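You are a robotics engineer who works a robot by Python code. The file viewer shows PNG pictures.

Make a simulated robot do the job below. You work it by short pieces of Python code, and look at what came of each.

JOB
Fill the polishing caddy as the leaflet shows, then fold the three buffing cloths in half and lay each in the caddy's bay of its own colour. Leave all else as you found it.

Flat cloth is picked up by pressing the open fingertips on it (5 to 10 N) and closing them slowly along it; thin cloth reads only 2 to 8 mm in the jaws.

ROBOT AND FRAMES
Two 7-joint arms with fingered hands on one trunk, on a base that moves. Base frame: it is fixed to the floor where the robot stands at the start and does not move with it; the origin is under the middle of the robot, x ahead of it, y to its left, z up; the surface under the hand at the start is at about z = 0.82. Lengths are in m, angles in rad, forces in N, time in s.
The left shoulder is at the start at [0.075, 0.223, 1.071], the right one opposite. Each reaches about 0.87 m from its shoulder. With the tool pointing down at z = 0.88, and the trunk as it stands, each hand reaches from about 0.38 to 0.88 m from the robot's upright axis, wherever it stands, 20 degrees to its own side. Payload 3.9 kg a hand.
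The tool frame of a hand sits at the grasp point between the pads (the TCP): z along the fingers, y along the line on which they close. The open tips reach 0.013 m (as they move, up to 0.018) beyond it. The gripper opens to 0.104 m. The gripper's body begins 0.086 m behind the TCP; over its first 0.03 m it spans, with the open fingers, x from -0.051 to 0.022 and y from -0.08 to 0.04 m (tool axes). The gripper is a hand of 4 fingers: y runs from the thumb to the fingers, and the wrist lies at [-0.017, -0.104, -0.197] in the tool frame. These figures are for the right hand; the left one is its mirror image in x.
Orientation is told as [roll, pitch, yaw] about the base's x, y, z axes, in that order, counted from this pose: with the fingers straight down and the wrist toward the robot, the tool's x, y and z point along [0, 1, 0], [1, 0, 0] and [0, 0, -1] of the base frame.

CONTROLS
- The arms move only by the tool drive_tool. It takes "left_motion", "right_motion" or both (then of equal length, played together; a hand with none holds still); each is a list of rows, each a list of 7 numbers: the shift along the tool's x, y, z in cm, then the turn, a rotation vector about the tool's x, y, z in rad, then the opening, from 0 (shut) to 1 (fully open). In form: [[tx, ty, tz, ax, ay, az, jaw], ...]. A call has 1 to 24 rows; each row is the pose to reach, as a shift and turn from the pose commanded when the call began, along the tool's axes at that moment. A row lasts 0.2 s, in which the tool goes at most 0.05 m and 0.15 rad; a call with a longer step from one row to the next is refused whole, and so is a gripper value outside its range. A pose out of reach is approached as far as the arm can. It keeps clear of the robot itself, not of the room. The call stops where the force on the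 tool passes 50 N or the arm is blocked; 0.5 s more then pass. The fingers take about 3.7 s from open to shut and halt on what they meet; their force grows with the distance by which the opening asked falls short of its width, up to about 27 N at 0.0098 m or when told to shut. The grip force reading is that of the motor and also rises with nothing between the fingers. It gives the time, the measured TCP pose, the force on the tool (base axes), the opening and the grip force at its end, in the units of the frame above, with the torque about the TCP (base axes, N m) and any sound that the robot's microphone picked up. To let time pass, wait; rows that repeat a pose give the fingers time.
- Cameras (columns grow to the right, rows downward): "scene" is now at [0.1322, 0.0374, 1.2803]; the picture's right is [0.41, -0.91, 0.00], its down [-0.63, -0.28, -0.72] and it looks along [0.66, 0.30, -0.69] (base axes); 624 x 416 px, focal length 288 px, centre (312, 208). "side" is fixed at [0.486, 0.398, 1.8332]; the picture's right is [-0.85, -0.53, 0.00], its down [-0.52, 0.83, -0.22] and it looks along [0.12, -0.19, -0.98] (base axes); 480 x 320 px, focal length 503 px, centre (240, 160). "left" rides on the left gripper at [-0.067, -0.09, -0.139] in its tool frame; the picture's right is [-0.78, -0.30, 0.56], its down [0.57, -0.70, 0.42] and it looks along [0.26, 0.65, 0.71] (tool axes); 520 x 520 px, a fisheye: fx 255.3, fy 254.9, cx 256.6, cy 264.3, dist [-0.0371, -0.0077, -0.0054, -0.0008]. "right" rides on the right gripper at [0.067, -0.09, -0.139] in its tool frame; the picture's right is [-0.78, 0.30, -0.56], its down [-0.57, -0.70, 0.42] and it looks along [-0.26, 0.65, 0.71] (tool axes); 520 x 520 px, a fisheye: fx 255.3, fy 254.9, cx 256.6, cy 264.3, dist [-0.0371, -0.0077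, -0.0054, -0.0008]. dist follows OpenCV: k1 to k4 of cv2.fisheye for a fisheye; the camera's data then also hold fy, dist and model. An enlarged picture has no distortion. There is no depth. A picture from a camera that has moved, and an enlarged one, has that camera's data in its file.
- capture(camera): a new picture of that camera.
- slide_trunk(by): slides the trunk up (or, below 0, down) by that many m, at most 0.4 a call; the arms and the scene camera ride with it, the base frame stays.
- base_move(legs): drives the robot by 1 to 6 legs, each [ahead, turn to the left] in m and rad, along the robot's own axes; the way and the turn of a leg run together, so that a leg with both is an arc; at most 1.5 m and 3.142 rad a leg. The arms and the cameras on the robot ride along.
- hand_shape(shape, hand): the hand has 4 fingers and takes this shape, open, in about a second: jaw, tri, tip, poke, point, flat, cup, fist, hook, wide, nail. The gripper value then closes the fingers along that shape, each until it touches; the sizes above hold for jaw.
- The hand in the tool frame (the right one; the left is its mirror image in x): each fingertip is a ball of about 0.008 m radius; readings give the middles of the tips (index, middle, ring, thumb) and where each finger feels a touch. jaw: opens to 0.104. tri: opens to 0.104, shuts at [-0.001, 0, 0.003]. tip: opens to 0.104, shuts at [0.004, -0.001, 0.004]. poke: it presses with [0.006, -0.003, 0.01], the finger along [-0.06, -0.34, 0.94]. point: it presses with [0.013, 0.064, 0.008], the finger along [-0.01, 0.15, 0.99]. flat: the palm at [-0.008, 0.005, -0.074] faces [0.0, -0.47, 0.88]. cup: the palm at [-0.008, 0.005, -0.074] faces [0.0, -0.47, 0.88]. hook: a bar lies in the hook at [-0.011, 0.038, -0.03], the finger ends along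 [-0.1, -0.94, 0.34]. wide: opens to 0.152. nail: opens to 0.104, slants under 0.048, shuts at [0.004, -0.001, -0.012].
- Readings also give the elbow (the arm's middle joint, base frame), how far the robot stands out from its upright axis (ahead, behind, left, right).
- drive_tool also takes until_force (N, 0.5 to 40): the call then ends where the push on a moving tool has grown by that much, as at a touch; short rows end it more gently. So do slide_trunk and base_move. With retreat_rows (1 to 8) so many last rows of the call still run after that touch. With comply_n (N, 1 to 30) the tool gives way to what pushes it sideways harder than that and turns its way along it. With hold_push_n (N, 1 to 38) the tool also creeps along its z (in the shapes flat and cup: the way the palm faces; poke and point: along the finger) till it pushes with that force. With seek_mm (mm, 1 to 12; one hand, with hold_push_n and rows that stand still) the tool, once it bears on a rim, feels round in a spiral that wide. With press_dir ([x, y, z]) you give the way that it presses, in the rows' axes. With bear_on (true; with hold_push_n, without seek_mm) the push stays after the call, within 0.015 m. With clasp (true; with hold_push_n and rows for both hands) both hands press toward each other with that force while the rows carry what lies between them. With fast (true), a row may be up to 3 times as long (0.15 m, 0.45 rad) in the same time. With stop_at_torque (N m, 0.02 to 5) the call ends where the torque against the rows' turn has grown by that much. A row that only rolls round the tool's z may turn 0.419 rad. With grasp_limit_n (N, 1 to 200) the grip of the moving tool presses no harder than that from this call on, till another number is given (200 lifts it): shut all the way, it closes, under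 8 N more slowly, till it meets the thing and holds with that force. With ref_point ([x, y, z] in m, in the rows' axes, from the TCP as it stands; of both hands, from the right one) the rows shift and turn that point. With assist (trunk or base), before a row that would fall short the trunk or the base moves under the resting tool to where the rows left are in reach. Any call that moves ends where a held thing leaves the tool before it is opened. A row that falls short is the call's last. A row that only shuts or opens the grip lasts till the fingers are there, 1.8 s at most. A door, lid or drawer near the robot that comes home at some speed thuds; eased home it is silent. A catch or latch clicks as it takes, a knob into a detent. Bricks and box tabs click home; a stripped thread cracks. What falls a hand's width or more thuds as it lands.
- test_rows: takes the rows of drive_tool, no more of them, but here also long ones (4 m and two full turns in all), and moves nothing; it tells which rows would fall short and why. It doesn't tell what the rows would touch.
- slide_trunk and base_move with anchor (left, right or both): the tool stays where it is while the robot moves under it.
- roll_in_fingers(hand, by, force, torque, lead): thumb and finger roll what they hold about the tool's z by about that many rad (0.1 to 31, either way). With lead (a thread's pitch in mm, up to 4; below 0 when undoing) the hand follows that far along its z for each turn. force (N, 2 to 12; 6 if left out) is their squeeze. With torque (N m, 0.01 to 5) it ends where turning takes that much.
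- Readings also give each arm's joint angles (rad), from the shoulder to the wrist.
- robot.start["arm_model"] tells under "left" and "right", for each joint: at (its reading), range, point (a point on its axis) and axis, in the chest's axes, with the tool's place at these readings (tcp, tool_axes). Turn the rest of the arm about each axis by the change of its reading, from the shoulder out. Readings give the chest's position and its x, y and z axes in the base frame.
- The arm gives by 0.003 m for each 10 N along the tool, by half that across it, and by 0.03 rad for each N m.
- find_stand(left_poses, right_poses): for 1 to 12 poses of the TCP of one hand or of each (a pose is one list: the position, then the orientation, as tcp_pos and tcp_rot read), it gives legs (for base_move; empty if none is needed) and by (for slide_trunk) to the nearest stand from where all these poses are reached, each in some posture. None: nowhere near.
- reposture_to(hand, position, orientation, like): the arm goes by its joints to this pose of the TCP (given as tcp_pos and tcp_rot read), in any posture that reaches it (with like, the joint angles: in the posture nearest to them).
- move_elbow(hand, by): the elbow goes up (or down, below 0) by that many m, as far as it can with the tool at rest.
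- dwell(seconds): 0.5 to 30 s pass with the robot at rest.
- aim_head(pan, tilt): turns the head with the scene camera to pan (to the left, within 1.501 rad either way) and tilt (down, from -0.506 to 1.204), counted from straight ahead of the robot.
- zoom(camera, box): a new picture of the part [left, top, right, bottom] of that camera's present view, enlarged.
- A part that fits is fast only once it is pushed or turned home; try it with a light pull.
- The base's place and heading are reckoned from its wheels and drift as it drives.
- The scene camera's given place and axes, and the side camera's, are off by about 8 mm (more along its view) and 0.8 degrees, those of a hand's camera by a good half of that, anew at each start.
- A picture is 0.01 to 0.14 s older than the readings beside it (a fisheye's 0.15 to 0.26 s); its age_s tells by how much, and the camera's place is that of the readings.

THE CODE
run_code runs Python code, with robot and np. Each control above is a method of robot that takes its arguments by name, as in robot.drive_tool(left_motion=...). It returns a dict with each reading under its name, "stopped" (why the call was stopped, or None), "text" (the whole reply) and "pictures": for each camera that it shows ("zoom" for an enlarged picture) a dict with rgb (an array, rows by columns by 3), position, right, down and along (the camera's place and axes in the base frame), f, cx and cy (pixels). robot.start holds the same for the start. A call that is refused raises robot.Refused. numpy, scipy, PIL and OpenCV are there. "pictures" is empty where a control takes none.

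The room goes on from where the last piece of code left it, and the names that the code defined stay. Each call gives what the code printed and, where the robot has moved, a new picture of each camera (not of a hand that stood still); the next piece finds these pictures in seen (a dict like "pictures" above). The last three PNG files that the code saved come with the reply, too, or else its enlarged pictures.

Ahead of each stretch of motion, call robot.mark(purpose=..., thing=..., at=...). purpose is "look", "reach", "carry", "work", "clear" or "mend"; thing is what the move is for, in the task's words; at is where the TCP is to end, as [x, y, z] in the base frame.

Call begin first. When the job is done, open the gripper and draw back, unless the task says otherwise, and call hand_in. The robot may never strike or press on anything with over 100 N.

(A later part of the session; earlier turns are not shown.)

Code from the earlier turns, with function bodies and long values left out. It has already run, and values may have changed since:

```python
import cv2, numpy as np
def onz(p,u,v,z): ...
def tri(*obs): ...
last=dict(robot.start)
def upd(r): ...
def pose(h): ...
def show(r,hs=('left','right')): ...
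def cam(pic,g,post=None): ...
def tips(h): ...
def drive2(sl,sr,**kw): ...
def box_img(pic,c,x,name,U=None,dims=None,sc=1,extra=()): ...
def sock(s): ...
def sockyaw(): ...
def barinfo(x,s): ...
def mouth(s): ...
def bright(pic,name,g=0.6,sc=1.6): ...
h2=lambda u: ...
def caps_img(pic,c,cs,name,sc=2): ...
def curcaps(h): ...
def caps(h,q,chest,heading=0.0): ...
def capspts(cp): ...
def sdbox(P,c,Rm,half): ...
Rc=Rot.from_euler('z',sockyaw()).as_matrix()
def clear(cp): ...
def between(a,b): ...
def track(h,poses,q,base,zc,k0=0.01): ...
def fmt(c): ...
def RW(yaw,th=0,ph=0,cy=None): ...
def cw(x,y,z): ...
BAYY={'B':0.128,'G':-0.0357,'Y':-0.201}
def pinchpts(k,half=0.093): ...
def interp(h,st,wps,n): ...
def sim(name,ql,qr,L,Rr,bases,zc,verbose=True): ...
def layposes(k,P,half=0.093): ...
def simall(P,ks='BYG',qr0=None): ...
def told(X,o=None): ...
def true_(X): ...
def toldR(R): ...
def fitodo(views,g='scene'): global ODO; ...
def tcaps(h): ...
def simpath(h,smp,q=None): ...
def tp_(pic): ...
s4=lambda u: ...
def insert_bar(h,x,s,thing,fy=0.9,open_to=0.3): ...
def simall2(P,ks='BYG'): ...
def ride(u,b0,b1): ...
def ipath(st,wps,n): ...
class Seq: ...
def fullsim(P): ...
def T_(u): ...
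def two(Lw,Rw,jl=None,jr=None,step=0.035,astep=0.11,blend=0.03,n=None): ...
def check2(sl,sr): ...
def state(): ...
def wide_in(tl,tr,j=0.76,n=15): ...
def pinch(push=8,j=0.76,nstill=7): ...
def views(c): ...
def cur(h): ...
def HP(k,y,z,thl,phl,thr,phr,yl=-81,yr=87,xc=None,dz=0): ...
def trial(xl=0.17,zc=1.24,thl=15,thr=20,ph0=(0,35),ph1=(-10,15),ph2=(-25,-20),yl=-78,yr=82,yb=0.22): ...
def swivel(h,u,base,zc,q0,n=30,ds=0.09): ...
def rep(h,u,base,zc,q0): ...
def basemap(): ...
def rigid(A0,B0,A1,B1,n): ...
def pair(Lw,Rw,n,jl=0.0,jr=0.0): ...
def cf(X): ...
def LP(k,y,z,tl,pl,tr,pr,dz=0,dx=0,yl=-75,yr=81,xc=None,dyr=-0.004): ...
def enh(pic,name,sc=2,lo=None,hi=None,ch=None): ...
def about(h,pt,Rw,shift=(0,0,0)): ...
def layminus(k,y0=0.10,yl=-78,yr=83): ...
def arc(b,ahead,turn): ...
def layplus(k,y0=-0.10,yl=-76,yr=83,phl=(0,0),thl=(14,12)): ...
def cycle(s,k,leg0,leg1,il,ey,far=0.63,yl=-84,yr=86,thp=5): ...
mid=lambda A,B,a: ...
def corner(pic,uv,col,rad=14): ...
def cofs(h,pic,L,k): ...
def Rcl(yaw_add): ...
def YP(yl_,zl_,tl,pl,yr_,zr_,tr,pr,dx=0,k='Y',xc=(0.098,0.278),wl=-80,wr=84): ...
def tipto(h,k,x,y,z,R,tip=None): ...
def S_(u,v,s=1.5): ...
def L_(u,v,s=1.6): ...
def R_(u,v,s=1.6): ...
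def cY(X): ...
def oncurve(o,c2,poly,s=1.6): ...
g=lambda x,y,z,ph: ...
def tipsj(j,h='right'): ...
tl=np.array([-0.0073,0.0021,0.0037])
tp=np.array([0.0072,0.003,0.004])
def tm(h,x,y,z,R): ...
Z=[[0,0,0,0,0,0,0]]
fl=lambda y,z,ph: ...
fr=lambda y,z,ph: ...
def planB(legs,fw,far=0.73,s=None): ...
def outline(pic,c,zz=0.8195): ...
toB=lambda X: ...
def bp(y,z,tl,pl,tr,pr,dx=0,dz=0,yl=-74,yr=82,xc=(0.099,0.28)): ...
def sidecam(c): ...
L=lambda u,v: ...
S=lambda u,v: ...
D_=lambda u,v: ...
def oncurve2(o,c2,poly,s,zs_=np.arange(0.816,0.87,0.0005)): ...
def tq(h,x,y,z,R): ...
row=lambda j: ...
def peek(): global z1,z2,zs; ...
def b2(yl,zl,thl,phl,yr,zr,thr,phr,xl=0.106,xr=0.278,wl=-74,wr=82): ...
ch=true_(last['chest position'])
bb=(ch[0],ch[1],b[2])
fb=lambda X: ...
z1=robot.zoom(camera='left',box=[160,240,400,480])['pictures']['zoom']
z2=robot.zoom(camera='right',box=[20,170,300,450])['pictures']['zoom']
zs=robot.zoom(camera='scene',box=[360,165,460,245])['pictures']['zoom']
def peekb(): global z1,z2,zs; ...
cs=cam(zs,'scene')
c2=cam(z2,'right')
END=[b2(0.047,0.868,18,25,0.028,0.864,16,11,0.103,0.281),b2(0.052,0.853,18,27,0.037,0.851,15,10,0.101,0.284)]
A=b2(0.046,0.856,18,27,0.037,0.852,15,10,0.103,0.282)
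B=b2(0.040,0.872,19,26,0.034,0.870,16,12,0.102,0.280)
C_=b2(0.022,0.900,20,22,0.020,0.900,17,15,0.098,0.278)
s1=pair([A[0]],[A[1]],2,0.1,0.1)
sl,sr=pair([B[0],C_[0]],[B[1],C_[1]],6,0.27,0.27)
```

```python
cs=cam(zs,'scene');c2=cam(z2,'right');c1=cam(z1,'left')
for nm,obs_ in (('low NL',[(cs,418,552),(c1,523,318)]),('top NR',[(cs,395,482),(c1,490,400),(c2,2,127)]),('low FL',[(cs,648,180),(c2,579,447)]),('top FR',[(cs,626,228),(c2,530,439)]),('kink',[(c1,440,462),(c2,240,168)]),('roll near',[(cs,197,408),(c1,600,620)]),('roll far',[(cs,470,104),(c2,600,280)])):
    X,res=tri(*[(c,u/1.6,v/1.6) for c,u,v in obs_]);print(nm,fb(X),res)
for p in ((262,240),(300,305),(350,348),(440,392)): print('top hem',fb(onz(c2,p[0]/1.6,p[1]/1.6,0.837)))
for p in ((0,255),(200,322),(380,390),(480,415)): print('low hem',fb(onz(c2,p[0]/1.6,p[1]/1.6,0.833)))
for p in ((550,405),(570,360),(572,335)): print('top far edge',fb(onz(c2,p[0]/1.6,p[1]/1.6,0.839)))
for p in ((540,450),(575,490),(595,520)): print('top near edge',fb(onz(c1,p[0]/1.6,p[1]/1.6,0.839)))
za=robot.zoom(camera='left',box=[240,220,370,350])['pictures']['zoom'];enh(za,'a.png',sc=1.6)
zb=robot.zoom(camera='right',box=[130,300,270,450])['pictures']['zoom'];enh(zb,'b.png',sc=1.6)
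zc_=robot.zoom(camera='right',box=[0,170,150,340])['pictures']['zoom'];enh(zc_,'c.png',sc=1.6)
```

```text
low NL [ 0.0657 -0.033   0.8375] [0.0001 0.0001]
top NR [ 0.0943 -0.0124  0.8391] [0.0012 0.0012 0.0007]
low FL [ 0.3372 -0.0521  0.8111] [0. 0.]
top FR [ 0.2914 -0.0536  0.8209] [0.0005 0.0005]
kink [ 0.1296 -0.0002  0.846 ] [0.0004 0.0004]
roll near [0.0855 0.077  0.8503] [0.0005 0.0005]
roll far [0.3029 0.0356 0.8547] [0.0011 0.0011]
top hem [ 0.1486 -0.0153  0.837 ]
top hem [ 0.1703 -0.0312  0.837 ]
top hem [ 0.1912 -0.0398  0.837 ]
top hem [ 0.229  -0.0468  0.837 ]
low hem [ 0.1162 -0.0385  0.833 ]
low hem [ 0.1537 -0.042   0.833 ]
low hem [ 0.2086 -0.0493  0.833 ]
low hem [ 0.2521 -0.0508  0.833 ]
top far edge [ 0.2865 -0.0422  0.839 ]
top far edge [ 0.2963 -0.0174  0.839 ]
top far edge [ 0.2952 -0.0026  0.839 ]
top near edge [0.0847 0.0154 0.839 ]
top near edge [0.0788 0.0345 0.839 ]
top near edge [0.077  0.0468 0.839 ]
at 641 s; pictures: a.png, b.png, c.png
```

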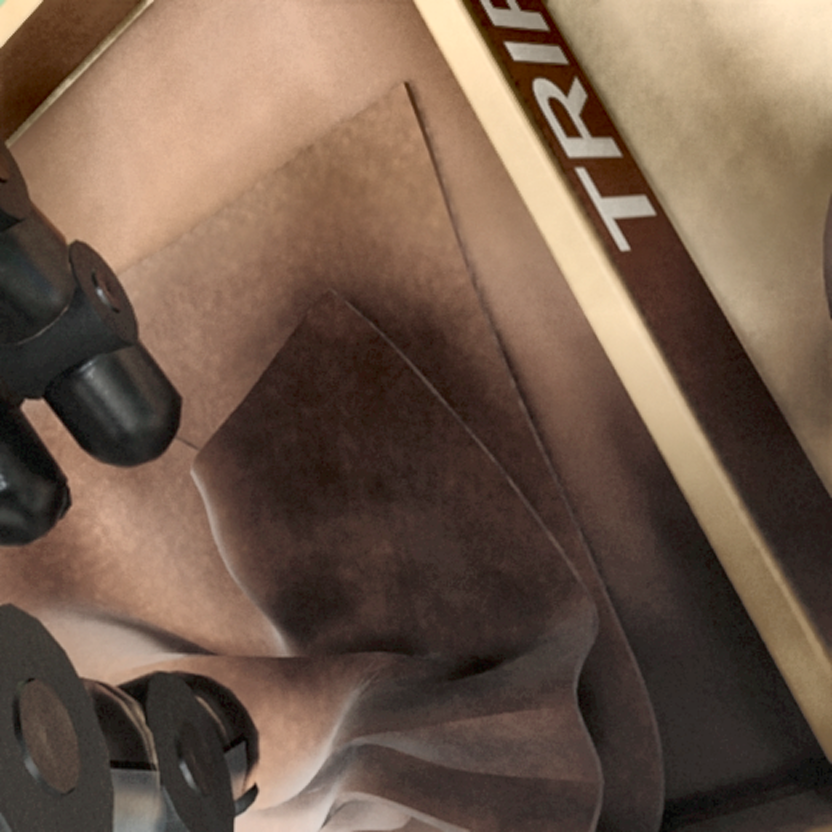

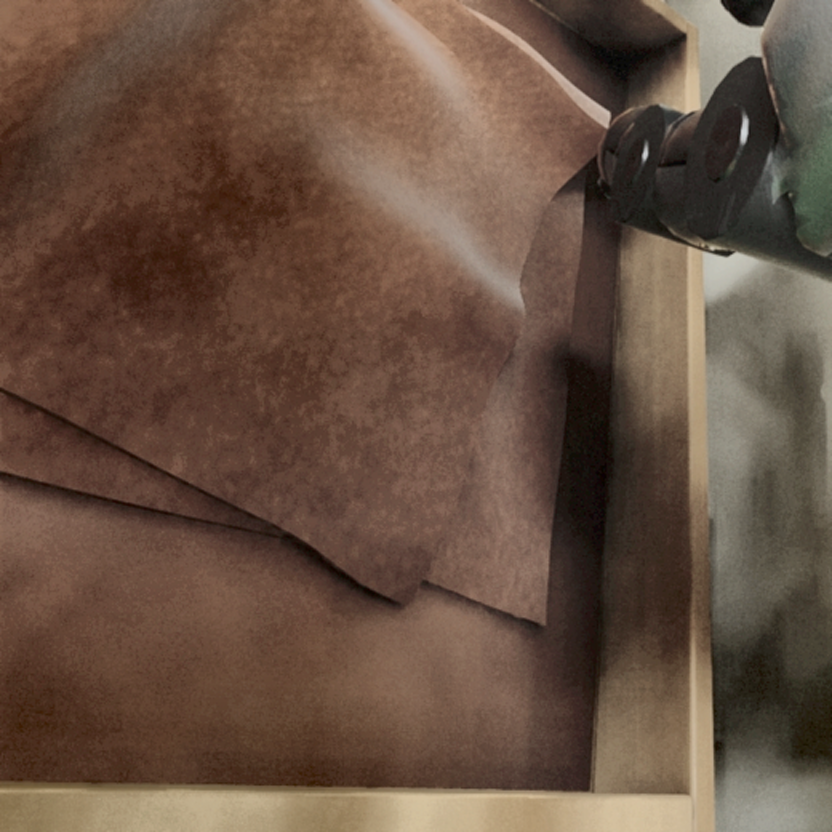

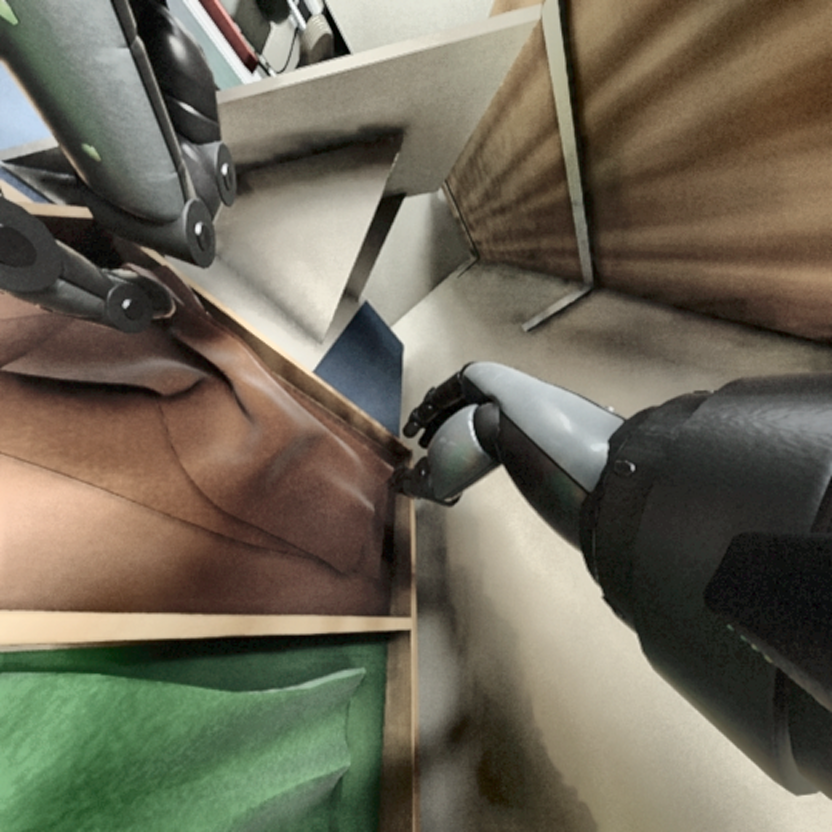

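```python
def tb(h,x,y,z,R):
    t=tl if h=='left' else tp
    return (cw(x,BAYY['B']+y,z)-R@t,R)
RLs,RRs=RW(-80,14,9),RW(86,12,-11)
L1=tb('left',0.103,0.000,0.852,RLs);R1=tb('right',0.262,-0.043,0.852,RRs)
L2=tb('left',0.079,-0.021,0.838,RLs);R2=tb('right',0.298,-0.042,0.838,RRs)
cl,cr=cur('left'),cur('right')
sl,sr=pair([(L1[0]+[0,0,0.02],mid(cl[1],RLs,.8)),L1],[(R1[0]+[0.005,0,0.02],mid(cr[1],RRs,.8)),R1],9)
ok=check2(sl,sr)
ql,qr=np.array(last['left_joint angles']),np.array(last['right_joint angles'])
ql,qr=sim('a',ql,qr,[L1],[R1],[bb],ch[2]);ql,qr=sim('b',ql,qr,[L2],[R2],[bb],ch[2])
```

```text
model    err 0.000 0.000 marg 0.62 0.95 Lshelf 0.054(j6) Lleaf 0.016(j7) Lrow 0.052(palm1) Lwalls 0.013(fing) Rshelf 0.044(elbow) Rwalls 0.011(fing) LR 0.054(palm2/cam)
      [ 0.91  0.66 -1.16  1.68  1.24 -0.9  -0.76] [ 0.91  0.55 -0.93  1.21  1.1  -0.99 -0.58]
9 every row is in reach
a        err 0.000 0.000 marg 0.83 0.95 Lleaf 0.016(j7) Lrow 0.052(palm1) Lwalls 0.013(fing) Rshelf 0.046(elbow) Rwalls 0.011(fing)
b        err 0.000 0.000 marg 0.76 0.84 Lleaf 0.036(j6) Lrow 0.025(palm1) Lwalls -0.001(fing) Rshelf 0.035(elbow) Rwalls -0.003(fing)
at 641 s; pictures: scene, side
```

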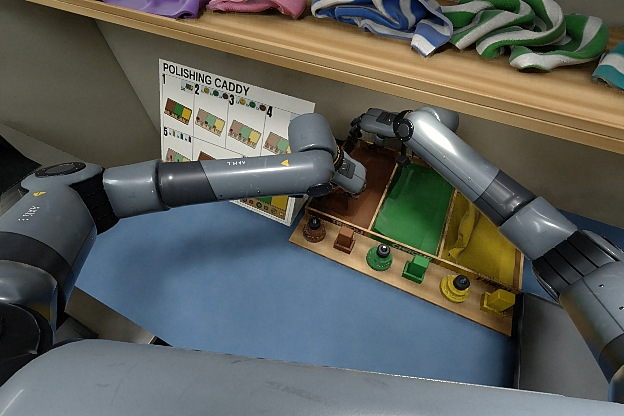

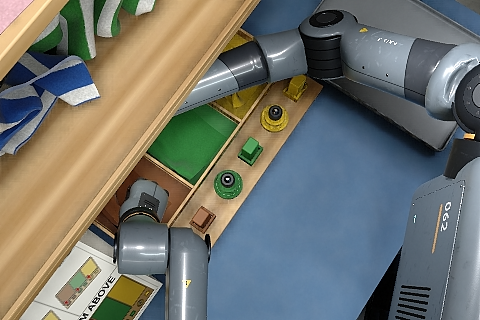

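```python
RLs=RW(-80,14,14)
L1=tb('left',0.103,0.000,0.852,RLs)
sl,sr=pair([(L1[0]+[0,0,0.02],mid(cl[1],RLs,.8)),L1],[(R1[0]+[0.005,0,0.02],mid(cr[1],RRs,.8)),R1],9)
if check2(sl,sr):
    robot.mark(purpose='reach',thing="brown buffing cloth: the top layer's corners",at=told(L1[0]).tolist())
    r=drive2(sl,sr);state()
    print([fb(t) for t in tips('left')],[fb(t) for t in tips('right')])
    z1=robot.zoom(camera='left',box=[200,220,360,380])['pictures']['zoom'];enh(z1,'a.png',sc=1.5)
    z2=robot.zoom(camera='right',box=[150,230,330,410])['pictures']['zoom'];enh(z2,'b.png',sc=1.5)
    zs=robot.zoom(camera='scene',box=[295,130,435,240])['pictures']['zoom'];bright(zs,'c.png',0.6,1.6)
```

```text
model    err 0.000 0.000 marg 0.62 0.95 Lshelf 0.053(j6) Lleaf 0.026(j6) Lrow 0.052(palm1) Lwalls 0.010(fing) Rshelf 0.044(elbow) Rwalls 0.011(fing) LR 0.053(palm2/cam)
      [ 0.94  0.63 -1.2   1.68  1.15 -0.95 -0.69] [ 0.91  0.55 -0.93  1.21  1.1  -0.99 -0.58]
9 every row is in reach
t 642.9 stopped: None
  left pos [0.7247, 0.3819, 0.8571] rot [0.279, 0.197, -1.454] F [-0.4, -0.2, 0.2] T [0.06, -0.04, 0.01] gap 0.0 gf 2.3
  right pos [0.8808, 0.3263, 0.8584] rot [-0.223, 0.171, 1.442] F [0.4, -0.1, 1.4] T [-0.05, 0.06, 0.01] gap 0.0 gf 3.4
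L [0.937, 0.623, -1.197, 1.672, 1.148, -0.958, -0.689] leaf 0.026(j6) row 0.053(palm1) walls 0.010(fing) 
R [0.899, 0.564, -0.913, 1.222, 1.096, -0.99, -0.574] shelf 0.047(elbow) walls 0.012(fing) (np.float64(0.068), 'palm2', 'cam') [0.186, 0.2443, 1.2435]
[array([ 0.1038, -0.0023,  0.8494]), array([0.1213, 0.0008, 0.8579]), array([ 0.1218, -0.0021,  0.9221]), array([0.1083, 0.0092, 0.8564])] [array([ 0.2624, -0.0417,  0.8523]), array([ 0.2795, -0.0454,  0.857 ]), array([ 0.285 , -0.043 ,  0.9213]), array([ 0.2676, -0.0513,  0.857 ])]
at 643 s; pictures: scene, right, left, side, a.png, b.png, c.png
```

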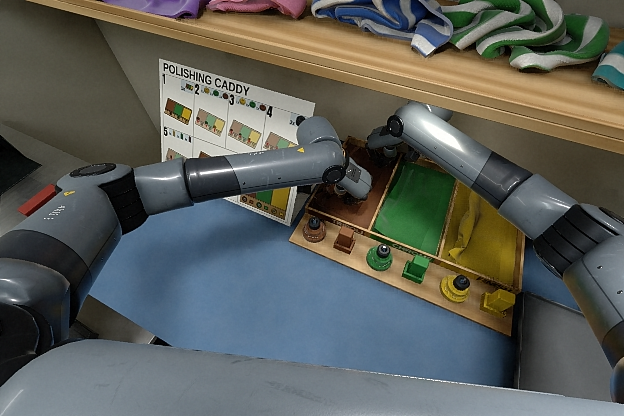

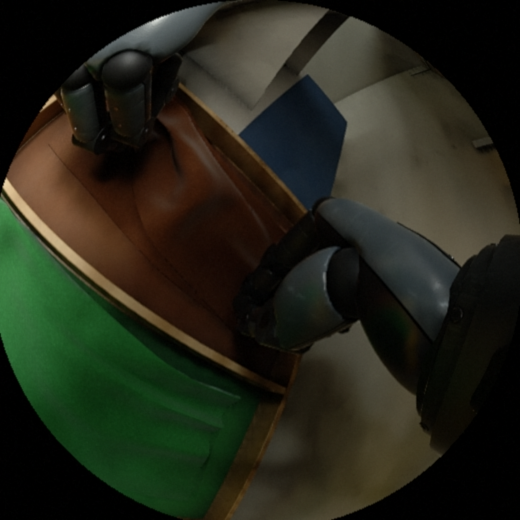

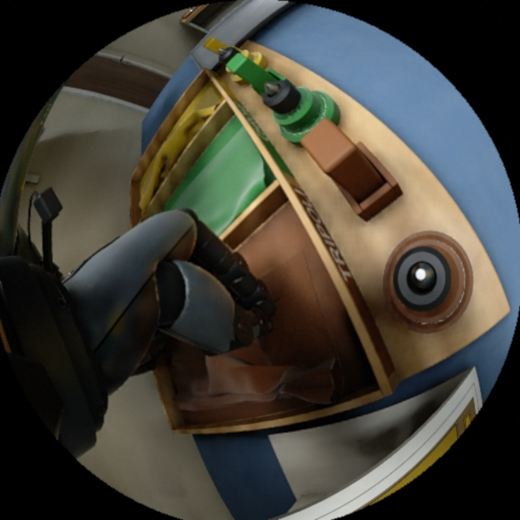

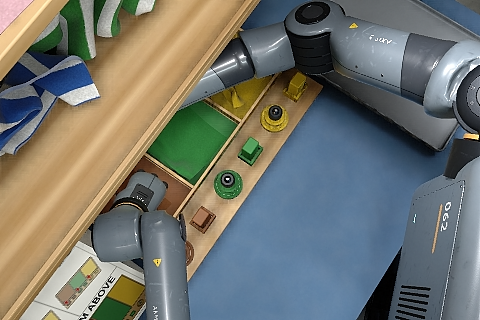

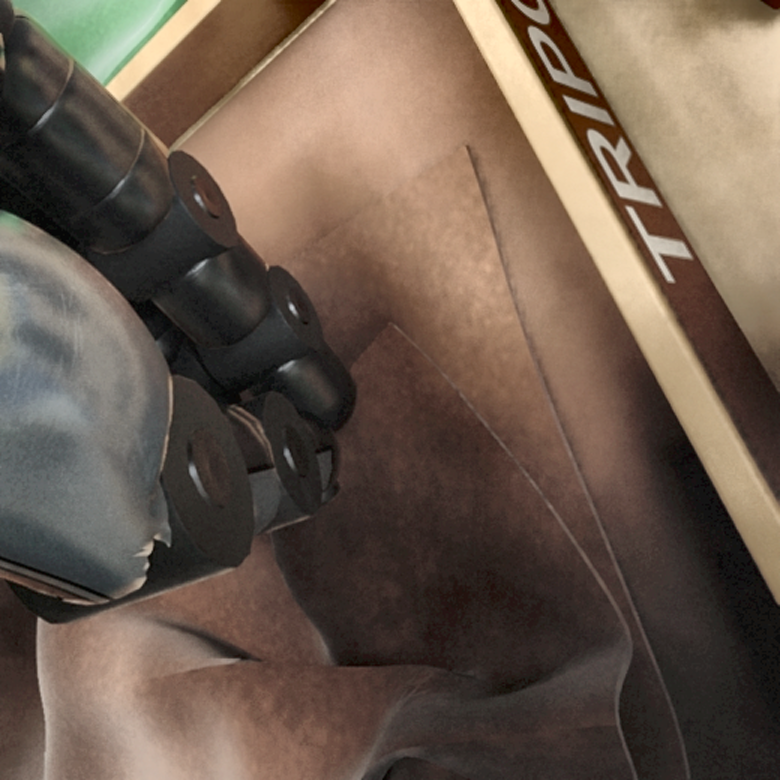

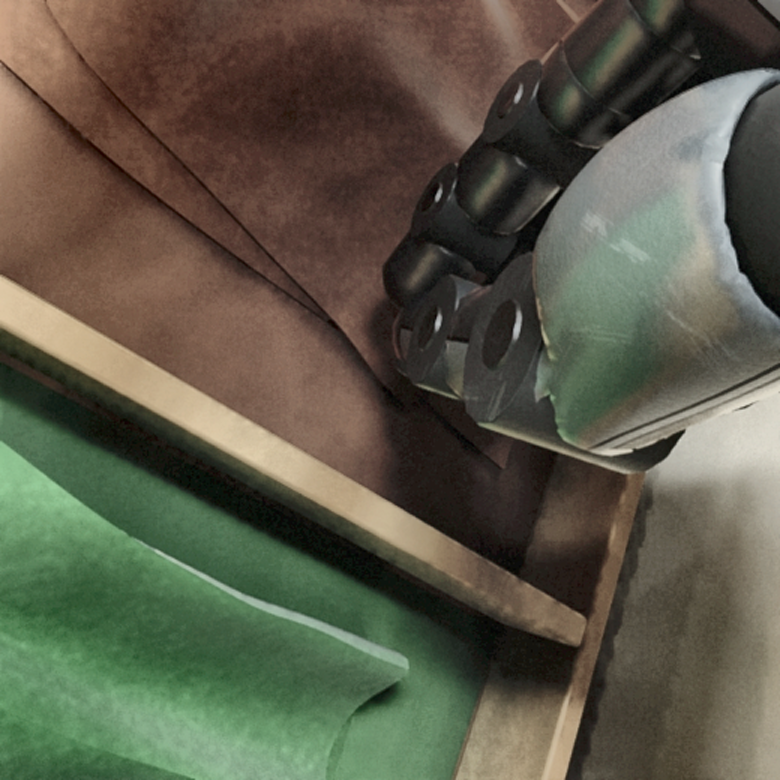

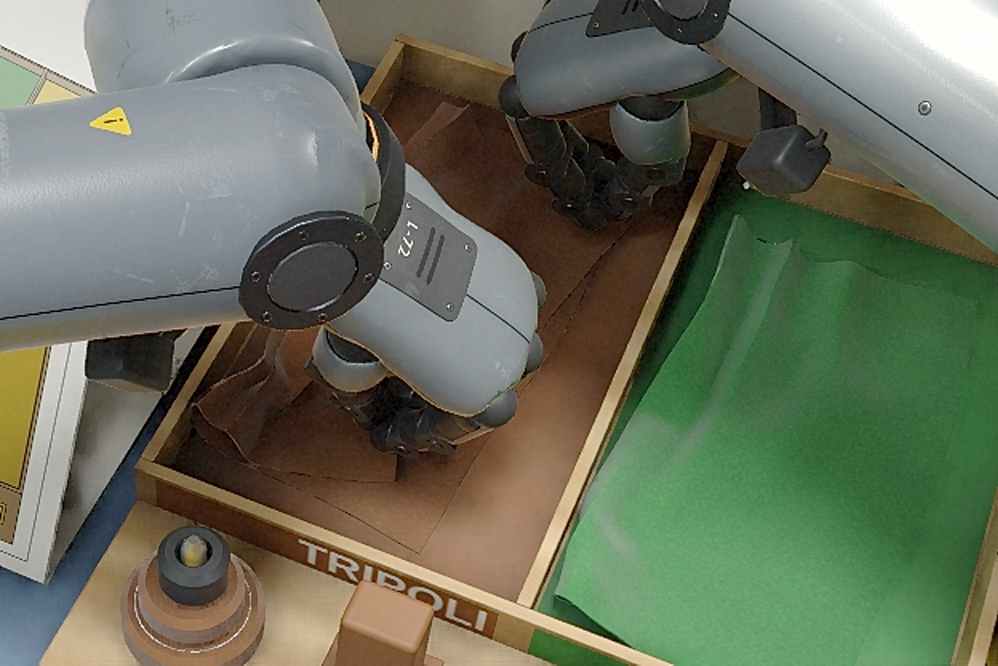

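```python
cl,cr=cur('left'),cur('right')
sl,sr=pair([(cl[0]+[0,0.002,-0.0085],cl[1])],[(cr[0]+[0,-0.001,-0.0115],cr[1])],3)
robot.mark(purpose='work',thing="brown buffing cloth: smooth the top layer out to the lower one's corners",at=told(L2[0]).tolist())
drive2(sl,sr)
r=upd(robot.drive_tool(left_motion=Z*5,right_motion=Z*5,hold_push_n=2.0));show(r)
print([fb(t) for t in tips('left')],[fb(t) for t in tips('right')]);print({k:v for k,v in r.items() if 'touch' in k})
```

```text
t 644.0 stopped: None
  left pos [0.7254, 0.384, 0.8486] rot [0.279, 0.197, -1.454] F [-0.6, 0.0, 0.4] T [0.04, -0.05, -0.01] gap 0.0 gf 27.4
  right pos [0.8805, 0.3258, 0.8467] rot [-0.223, 0.169, 1.442] F [0.5, 0.0, 1.3] T [-0.05, 0.08, 0.02] gap 0.0 gf 2.7
t 645.5 stopped: None
  left pos [0.7257, 0.3841, 0.8462] rot [0.279, 0.197, -1.454] F [-0.5, 0.0, 0.5] T [0.05, -0.06, 0.0] gap 0.0 gf 26.9
  right pos [0.8809, 0.3248, 0.8459] rot [-0.223, 0.169, 1.442] F [0.3, -0.2, 1.3] T [-0.03, 0.05, 0.01] gap 0.0 gf 26.9
[array([0.1041, 0.0004, 0.8398]), array([0.1206, 0.0064, 0.8474]), array([ 0.1227, -0.0042,  0.9157]), array([0.1092, 0.0078, 0.8459])] [array([ 0.262 , -0.0439,  0.8399]), array([ 0.2795, -0.049 ,  0.8464]), array([ 0.2842, -0.0424,  0.9125]), array([ 0.2678, -0.051 ,  0.8451])]
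{}
at 646 s; pictures: scene, right, left, side
```

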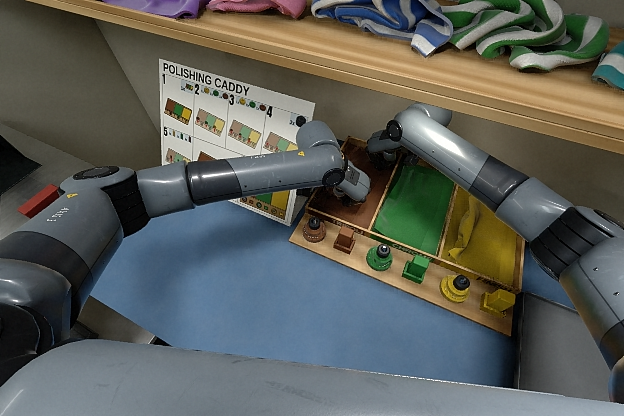

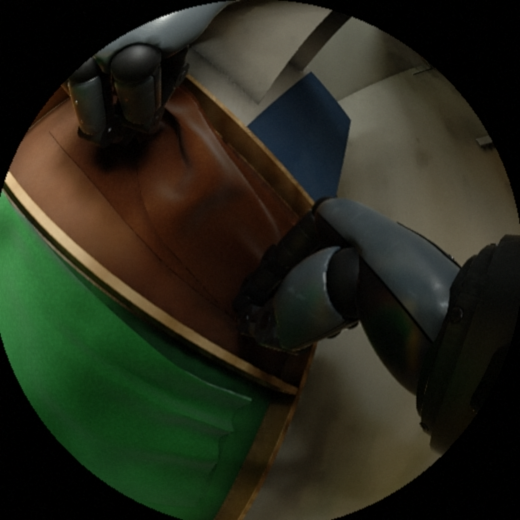

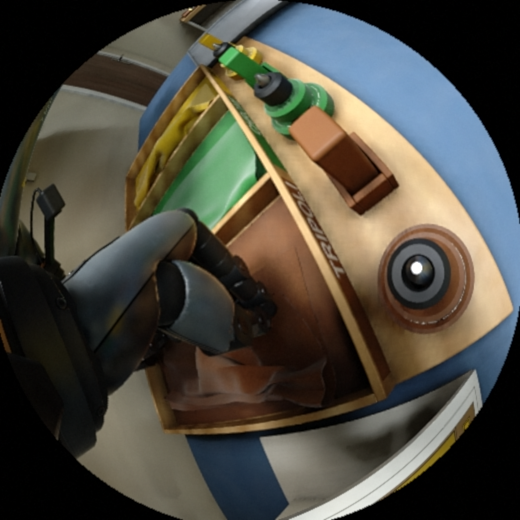

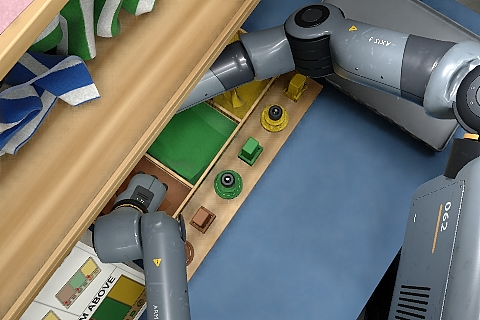

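```python
r=upd(robot.drive_tool(left_motion=[[0,0,0.1,0,0,0,0]]*6,right_motion=[[0,0,0.2,0,0,0,0]]*6,hold_push_n=2.6));show(r)
print([fb(t) for t in tips('left')],[fb(t) for t in tips('right')]);print({k:v for k,v in r.items() if 'touch' in k})
```

```text
t 648.9 stopped: None
  left pos [0.7264, 0.3849, 0.8442] rot [0.279, 0.197, -1.454] F [-0.6, -0.4, 2.1] T [0.06, -0.08, 0.02] gap 0.0 gf 27.1
  right pos [0.8807, 0.3248, 0.844] rot [-0.223, 0.169, 1.442] F [0.5, -0.4, 2.3] T [-0.02, 0.07, 0.02] gap 0.0 gf 26.2
[array([0.1048, 0.0012, 0.8378]), array([0.1213, 0.0073, 0.8454]), array([ 0.1233, -0.0033,  0.9137]), array([0.111 , 0.0082, 0.844 ])] [array([ 0.2625, -0.0431,  0.8373]), array([ 0.2793, -0.049 ,  0.8445]), array([ 0.2829, -0.0395,  0.9135]), array([ 0.2676, -0.0491,  0.8431])]
{}
at 649 s; pictures: scene, side
```

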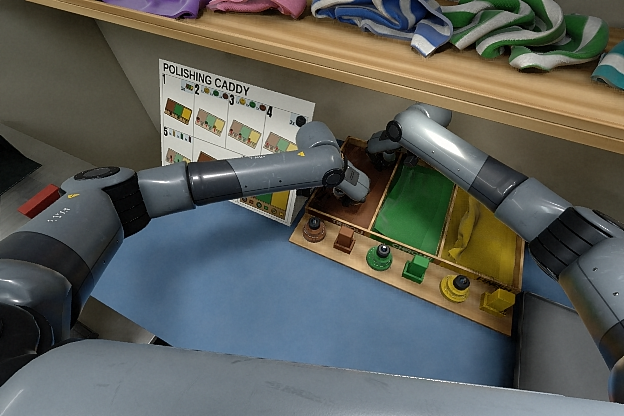

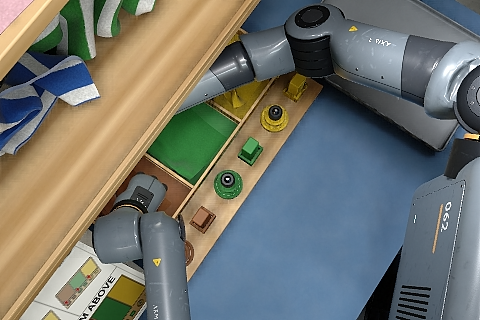

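```python
cl,cr=cur('left'),cur('right')
dl=Rc@np.array([-0.025,-0.021,0]);dr=Rc@np.array([0.034,0.001,0])
sl,sr=pair([(cl[0]+dl,cl[1])],[(cr[0]+dr,cr[1])],10)
r=drive2(sl,sr,hold_push_n=2.4)
print([fb(t) for t in tips('left')],[fb(t) for t in tips('right')])
def peekc():
    global z1,z2,zs
    z1=robot.zoom(camera='left',box=[140,220,380,460])['pictures']['zoom'];enh(z1,'a.png',sc=1.6)
    z2=robot.zoom(camera='right',box=[30,110,330,410])['pictures']['zoom'];enh(z2,'b.png',sc=1.6)
    zs=robot.zoom(camera='scene',box=[295,130,435,240])['pictures']['zoom'];bright(zs,'c.png',0.6,1.6)
peekc()
```

```text
t 653.5 stopped: None
  left pos [0.7025, 0.3669, 0.8439] rot [0.283, 0.199, -1.452] F [1.6, 2.0, 6.0] T [0.02, -0.03, -0.03] gap 0.0 gf 26.6
  right pos [0.9154, 0.3244, 0.8455] rot [-0.225, 0.171, 1.442] F [0.3, 0.0, 1.4] T [-0.07, 0.05, 0.0] gap 0.0 gf 26.6
[array([ 0.0816, -0.0175,  0.8388]), array([ 0.0984, -0.0121,  0.8452]), array([ 0.1003, -0.0228,  0.9135]), array([ 0.0882, -0.0111,  0.8437])] [array([ 0.2972, -0.0415,  0.8387]), array([ 0.3139, -0.0474,  0.846 ]), array([ 0.3175, -0.0377,  0.915 ]), array([ 0.3022, -0.0475,  0.8446])]
at 655 s; pictures: scene, right, left, side, a.png, b.png, c.png
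```

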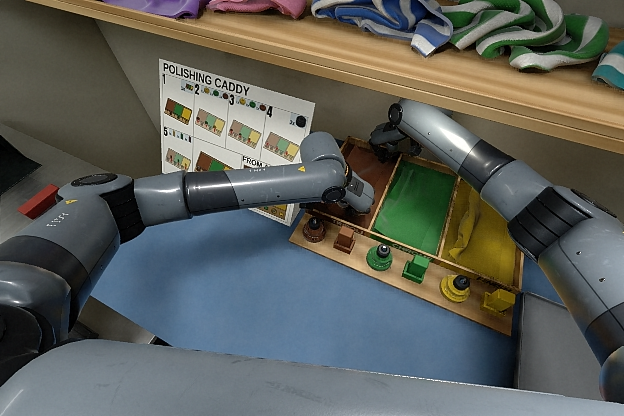

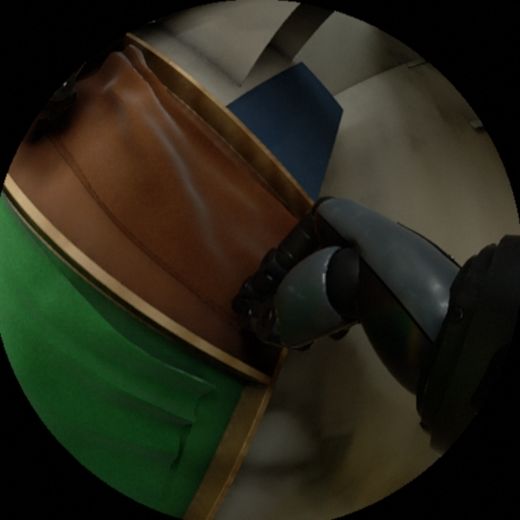

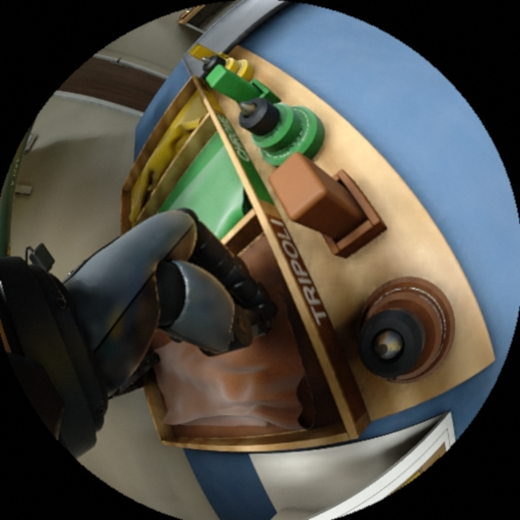

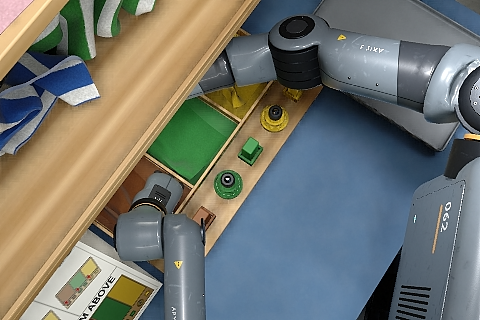

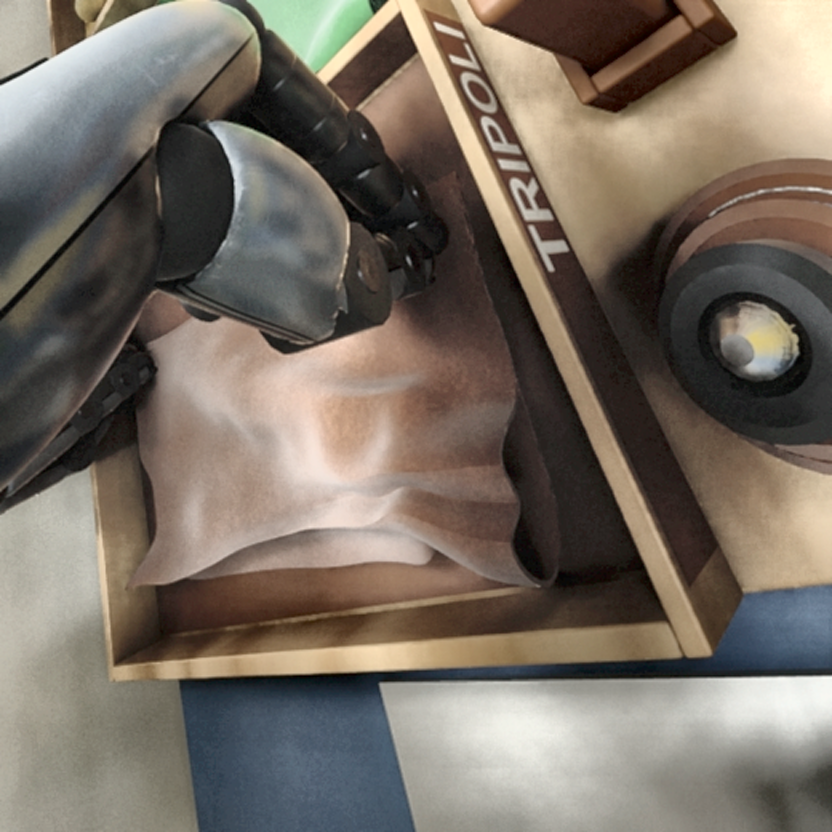

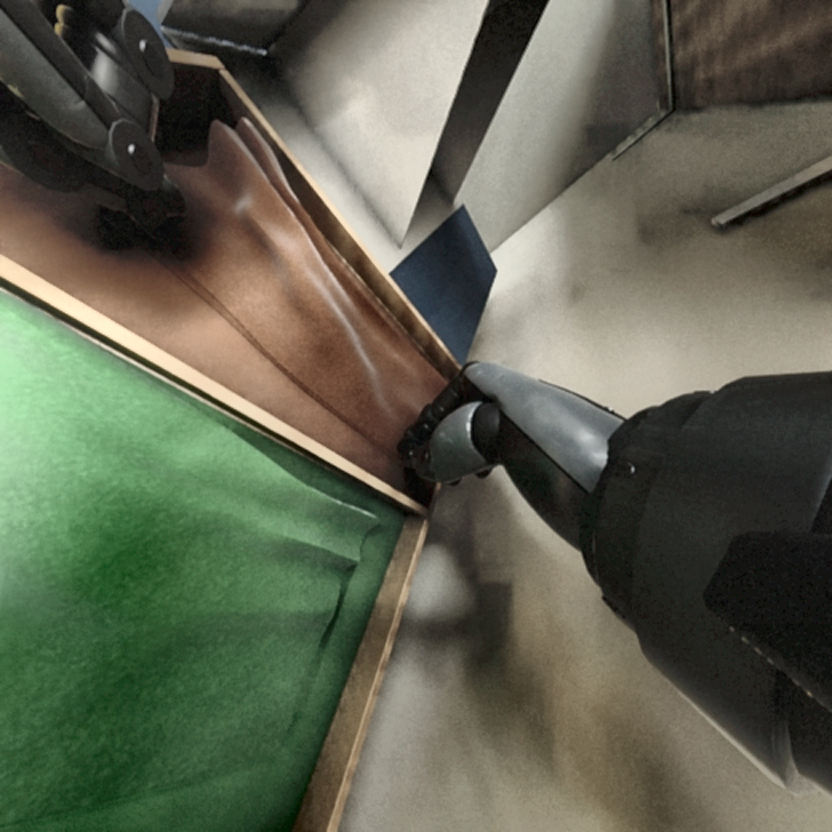

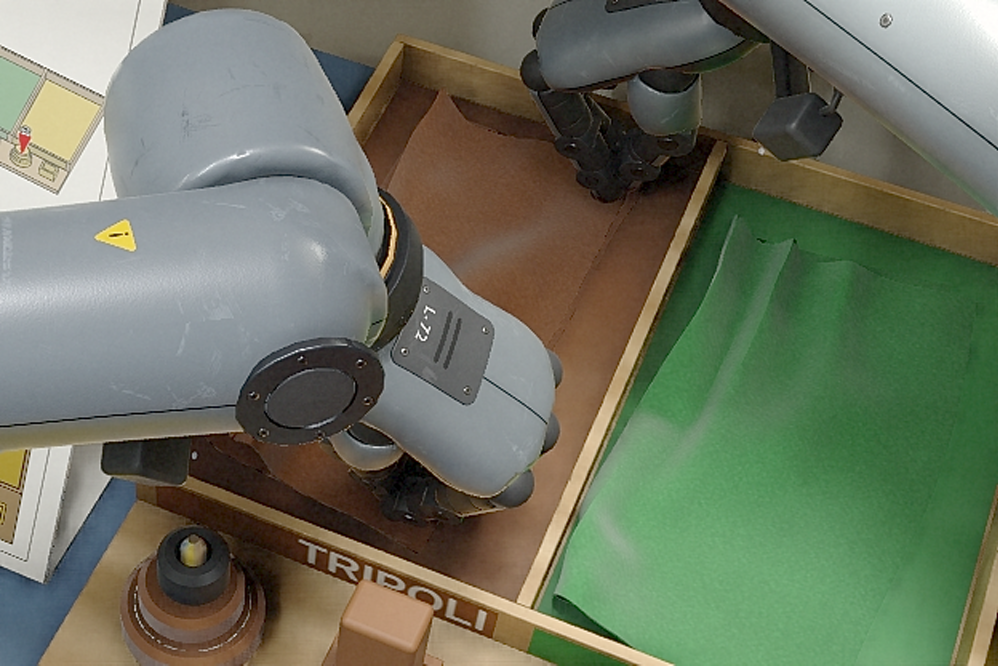

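```python
cs=cam(zs,'scene');c2=cam(z2,'right');c1=cam(z1,'left')
for nm,p,zz in (('near roll',(545,583),0.843),('bulge',(425,563),0.837),('bulge',(300,568),0.837),('bulge',(195,578),0.837),('far tip',(132,586),0.853),('ridge',(385,522),0.85),('ridge',(300,532),0.85),('ridge',(235,555),0.85),('NL',(458,173),0.835),('wall foot',(400,607),0.831),('wall foot',(200,630),0.831)):
    print(nm,fb(onz(c1,p[0]/1.6,p[1]/1.6,zz)))
print(tri((c1,132/1.6,586/1.6),(cs,446/1.6,90/1.6))[1],fb(tri((c1,132/1.6,586/1.6),(cs,446/1.6,90/1.6))[0]))
za=robot.zoom(camera='left',box=[150,340,330,450])['pictures']['zoom'];enh(za,'a.png',sc=2)
zb=robot.zoom(camera='right',box=[50,30,260,260])['pictures']['zoom'];enh(zb,'b.png',sc=1.8)
```

```text
near roll [0.0841 0.0742 0.843 ]
bulge [0.1298 0.0671 0.837 ]
bulge [0.1943 0.0615 0.837 ]
bulge [0.2749 0.0566 0.837 ]
far tip [0.3019 0.0509 0.853 ]
ridge [0.1271 0.0522 0.85  ]
ridge [0.17   0.0488 0.85  ]
ridge [0.2141 0.0503 0.85  ]
NL [ 0.0658 -0.0317  0.835 ]
wall foot [0.1535 0.0789 0.831 ]
wall foot [0.29   0.0773 0.831 ]
[0.0001 0.0001] [0.3167 0.0519 0.8472]
at 657 s; pictures: a.png, b.png
```

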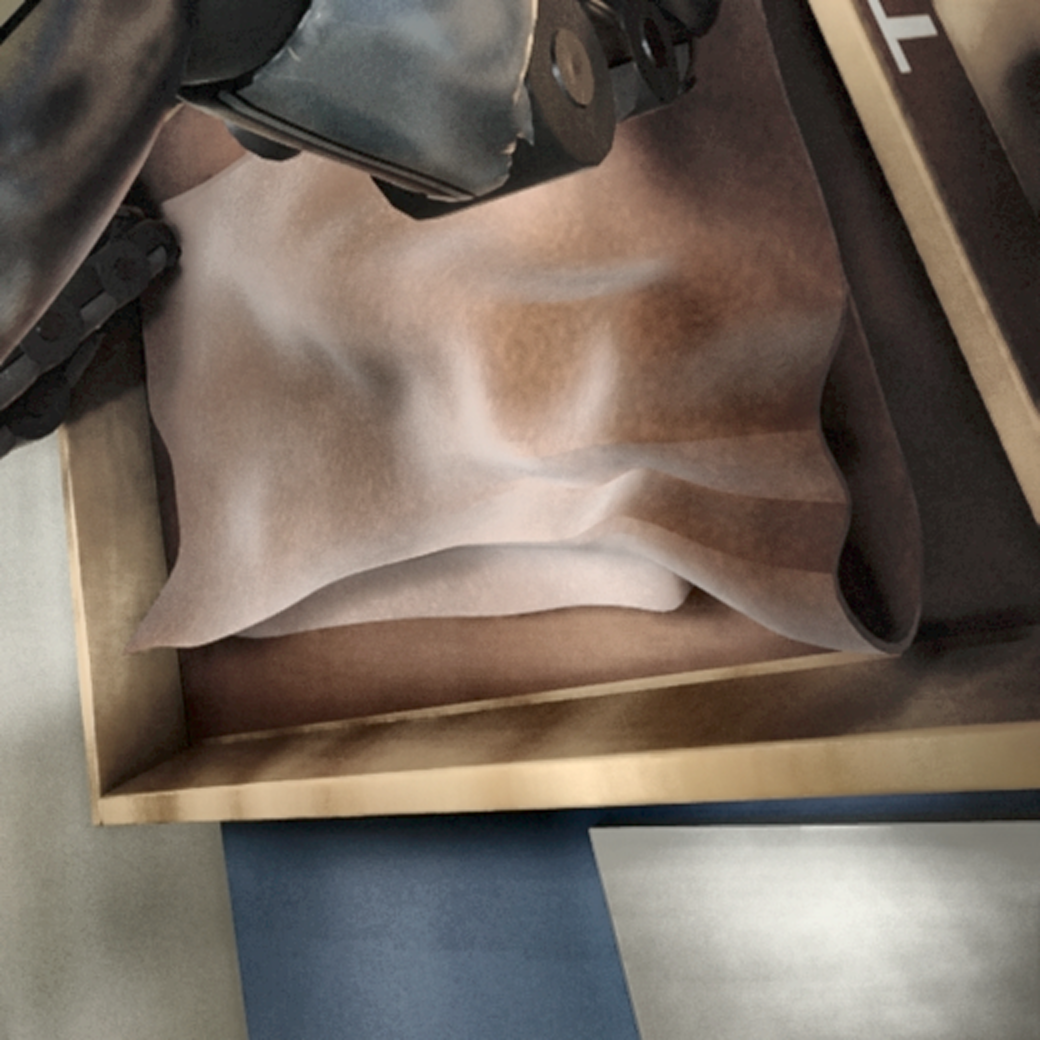

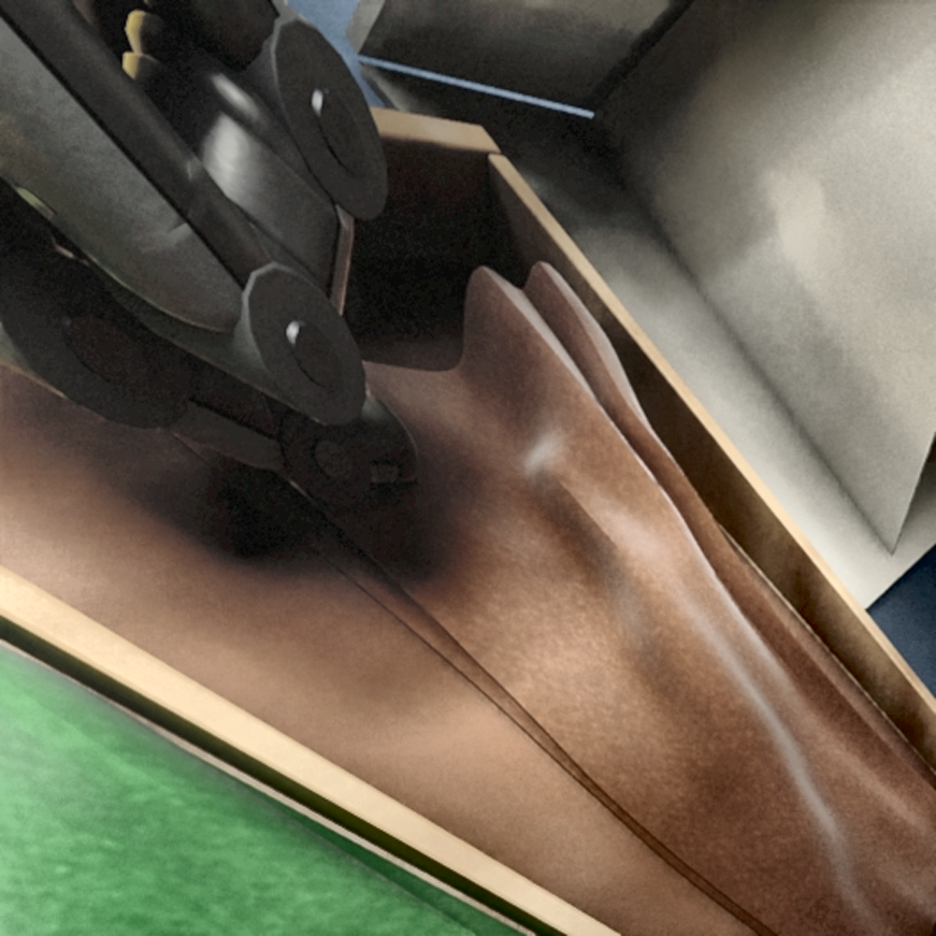

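```python
cl,cr=cur('left'),cur('right')
UL=(cw(0.07,BAYY['B']-0.02,0.945),RW(-78,18,14));UR=(cw(0.245,BAYY['B']-0.07,0.945),RW(83,20,18))
Lw=[(cl[0]+[0.002,0.002,0.025],cl[1]),(cl[0]*0.6+UL[0]*0.4+[0.003,0,0.025],mid(cl[1],UL[1],.5)),UL]
Rw=[(cr[0]+[-0.003,0,0.022],mid(cr[1],UR[1],.08)),(cr[0]*0.6+UR[0]*0.4+[0,0.005,0.02],mid(cr[1],UR[1],.55)),UR]
sl,sr=pair(Lw,Rw,12)
js=[0,0,0,0]+list(np.linspace(0.07,0.6,8))
sl=[(p,R,j) for (p,R,_),j in zip(sl,js)];sr=[(p,R,j) for (p,R,_),j in zip(sr,js)]
ok=check2(sl,sr)
ql,qr=np.array(last['left_joint angles']),np.array(last['right_joint angles'])
ql,qr=sim('up',ql,qr,Lw,Rw,[bb]*3,ch[2])
b0=basemap();bs=[arc(b0,-0.32*a,0) for a in np.linspace(0.05,1,12)]
q=sim('back',ql,qr,[ride(UL,b0,b) for b in bs],[ride(UR,b0,b) for b in bs],bs,ch[2])
```

```text
model    err 0.000 0.000 marg 0.49 0.77 Lshelf 0.034(j6) Lleaf 0.047(j6) Lrow 0.029(palm1) Lwalls 0.002(fing) Rshelf 0.035(elbow) Rwalls 0.004(fing)
      [ 0.94  0.77 -1.12  2.02  1.05 -1.05 -0.46] [ 0.52  0.83 -0.61  1.74  1.17 -0.65 -0.56]
12 every row is in reach
up       err 0.000 0.000 marg 0.49 0.77 Lshelf 0.034(j6) Lleaf 0.053(j6) Lrow 0.039(thumb) Lwalls 0.021(fing) Rshelf 0.034(elbow) Rwalls 0.022(fing)
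back     err 0.000 0.000 marg 0.49 0.78 Lshelf 0.048(j6) Lrow 0.053(fing) Rshelf 0.044(j6) Rrow 0.049(thumb)
at 659 s; pictures: scene, side
```

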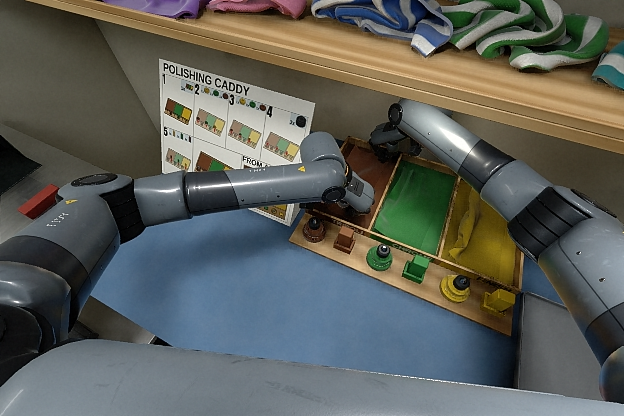

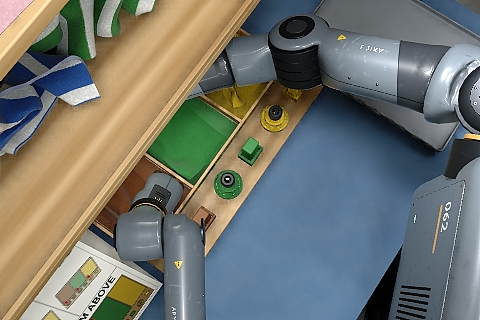

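```python
robot.mark(purpose='clear',thing='brown buffing cloth: lift off and open the hands',at=told(UL[0]).tolist())
r=drive2(sl,sr);state()
z1=robot.zoom(camera='left',box=[170,240,370,440])['pictures']['zoom'];enh(z1,'a.png',sc=1.8)
z2=robot.zoom(camera='right',box=[30,190,330,490])['pictures']['zoom'];enh(z2,'b.png',sc=1.8)
zs=robot.zoom(camera='scene',box=[295,130,435,240])['pictures']['zoom'];bright(zs,'c.png',0.6,1.6)
```

```text
t 662.3 stopped: None
  left pos [0.6837, 0.363, 0.9423] rot [0.354, 0.173, -1.428] F [-0.3, 0.0, 0.4] T [0.02, -0.02, -0.01] gap 0.059 gf 0.1
  right pos [0.8565, 0.3036, 0.945] rot [-0.309, -0.344, 1.393] F [-0.2, 0.8, 0.3] T [-0.1, -0.03, -0.07] gap 0.0601 gf 0.1
L [0.929, 0.759, -1.121, 2.021, 1.042, -1.058, -0.471] shelf 0.036(j6) 
R [0.517, 0.822, -0.595, 1.745, 1.162, -0.667, -0.564] shelf 0.042(j6) (np.float64(0.097), 'fing', 'cam') [0.1856, 0.2451, 1.2435]
at 662 s; pictures: scene, right, left, side, a.png, b.png, c.png
```

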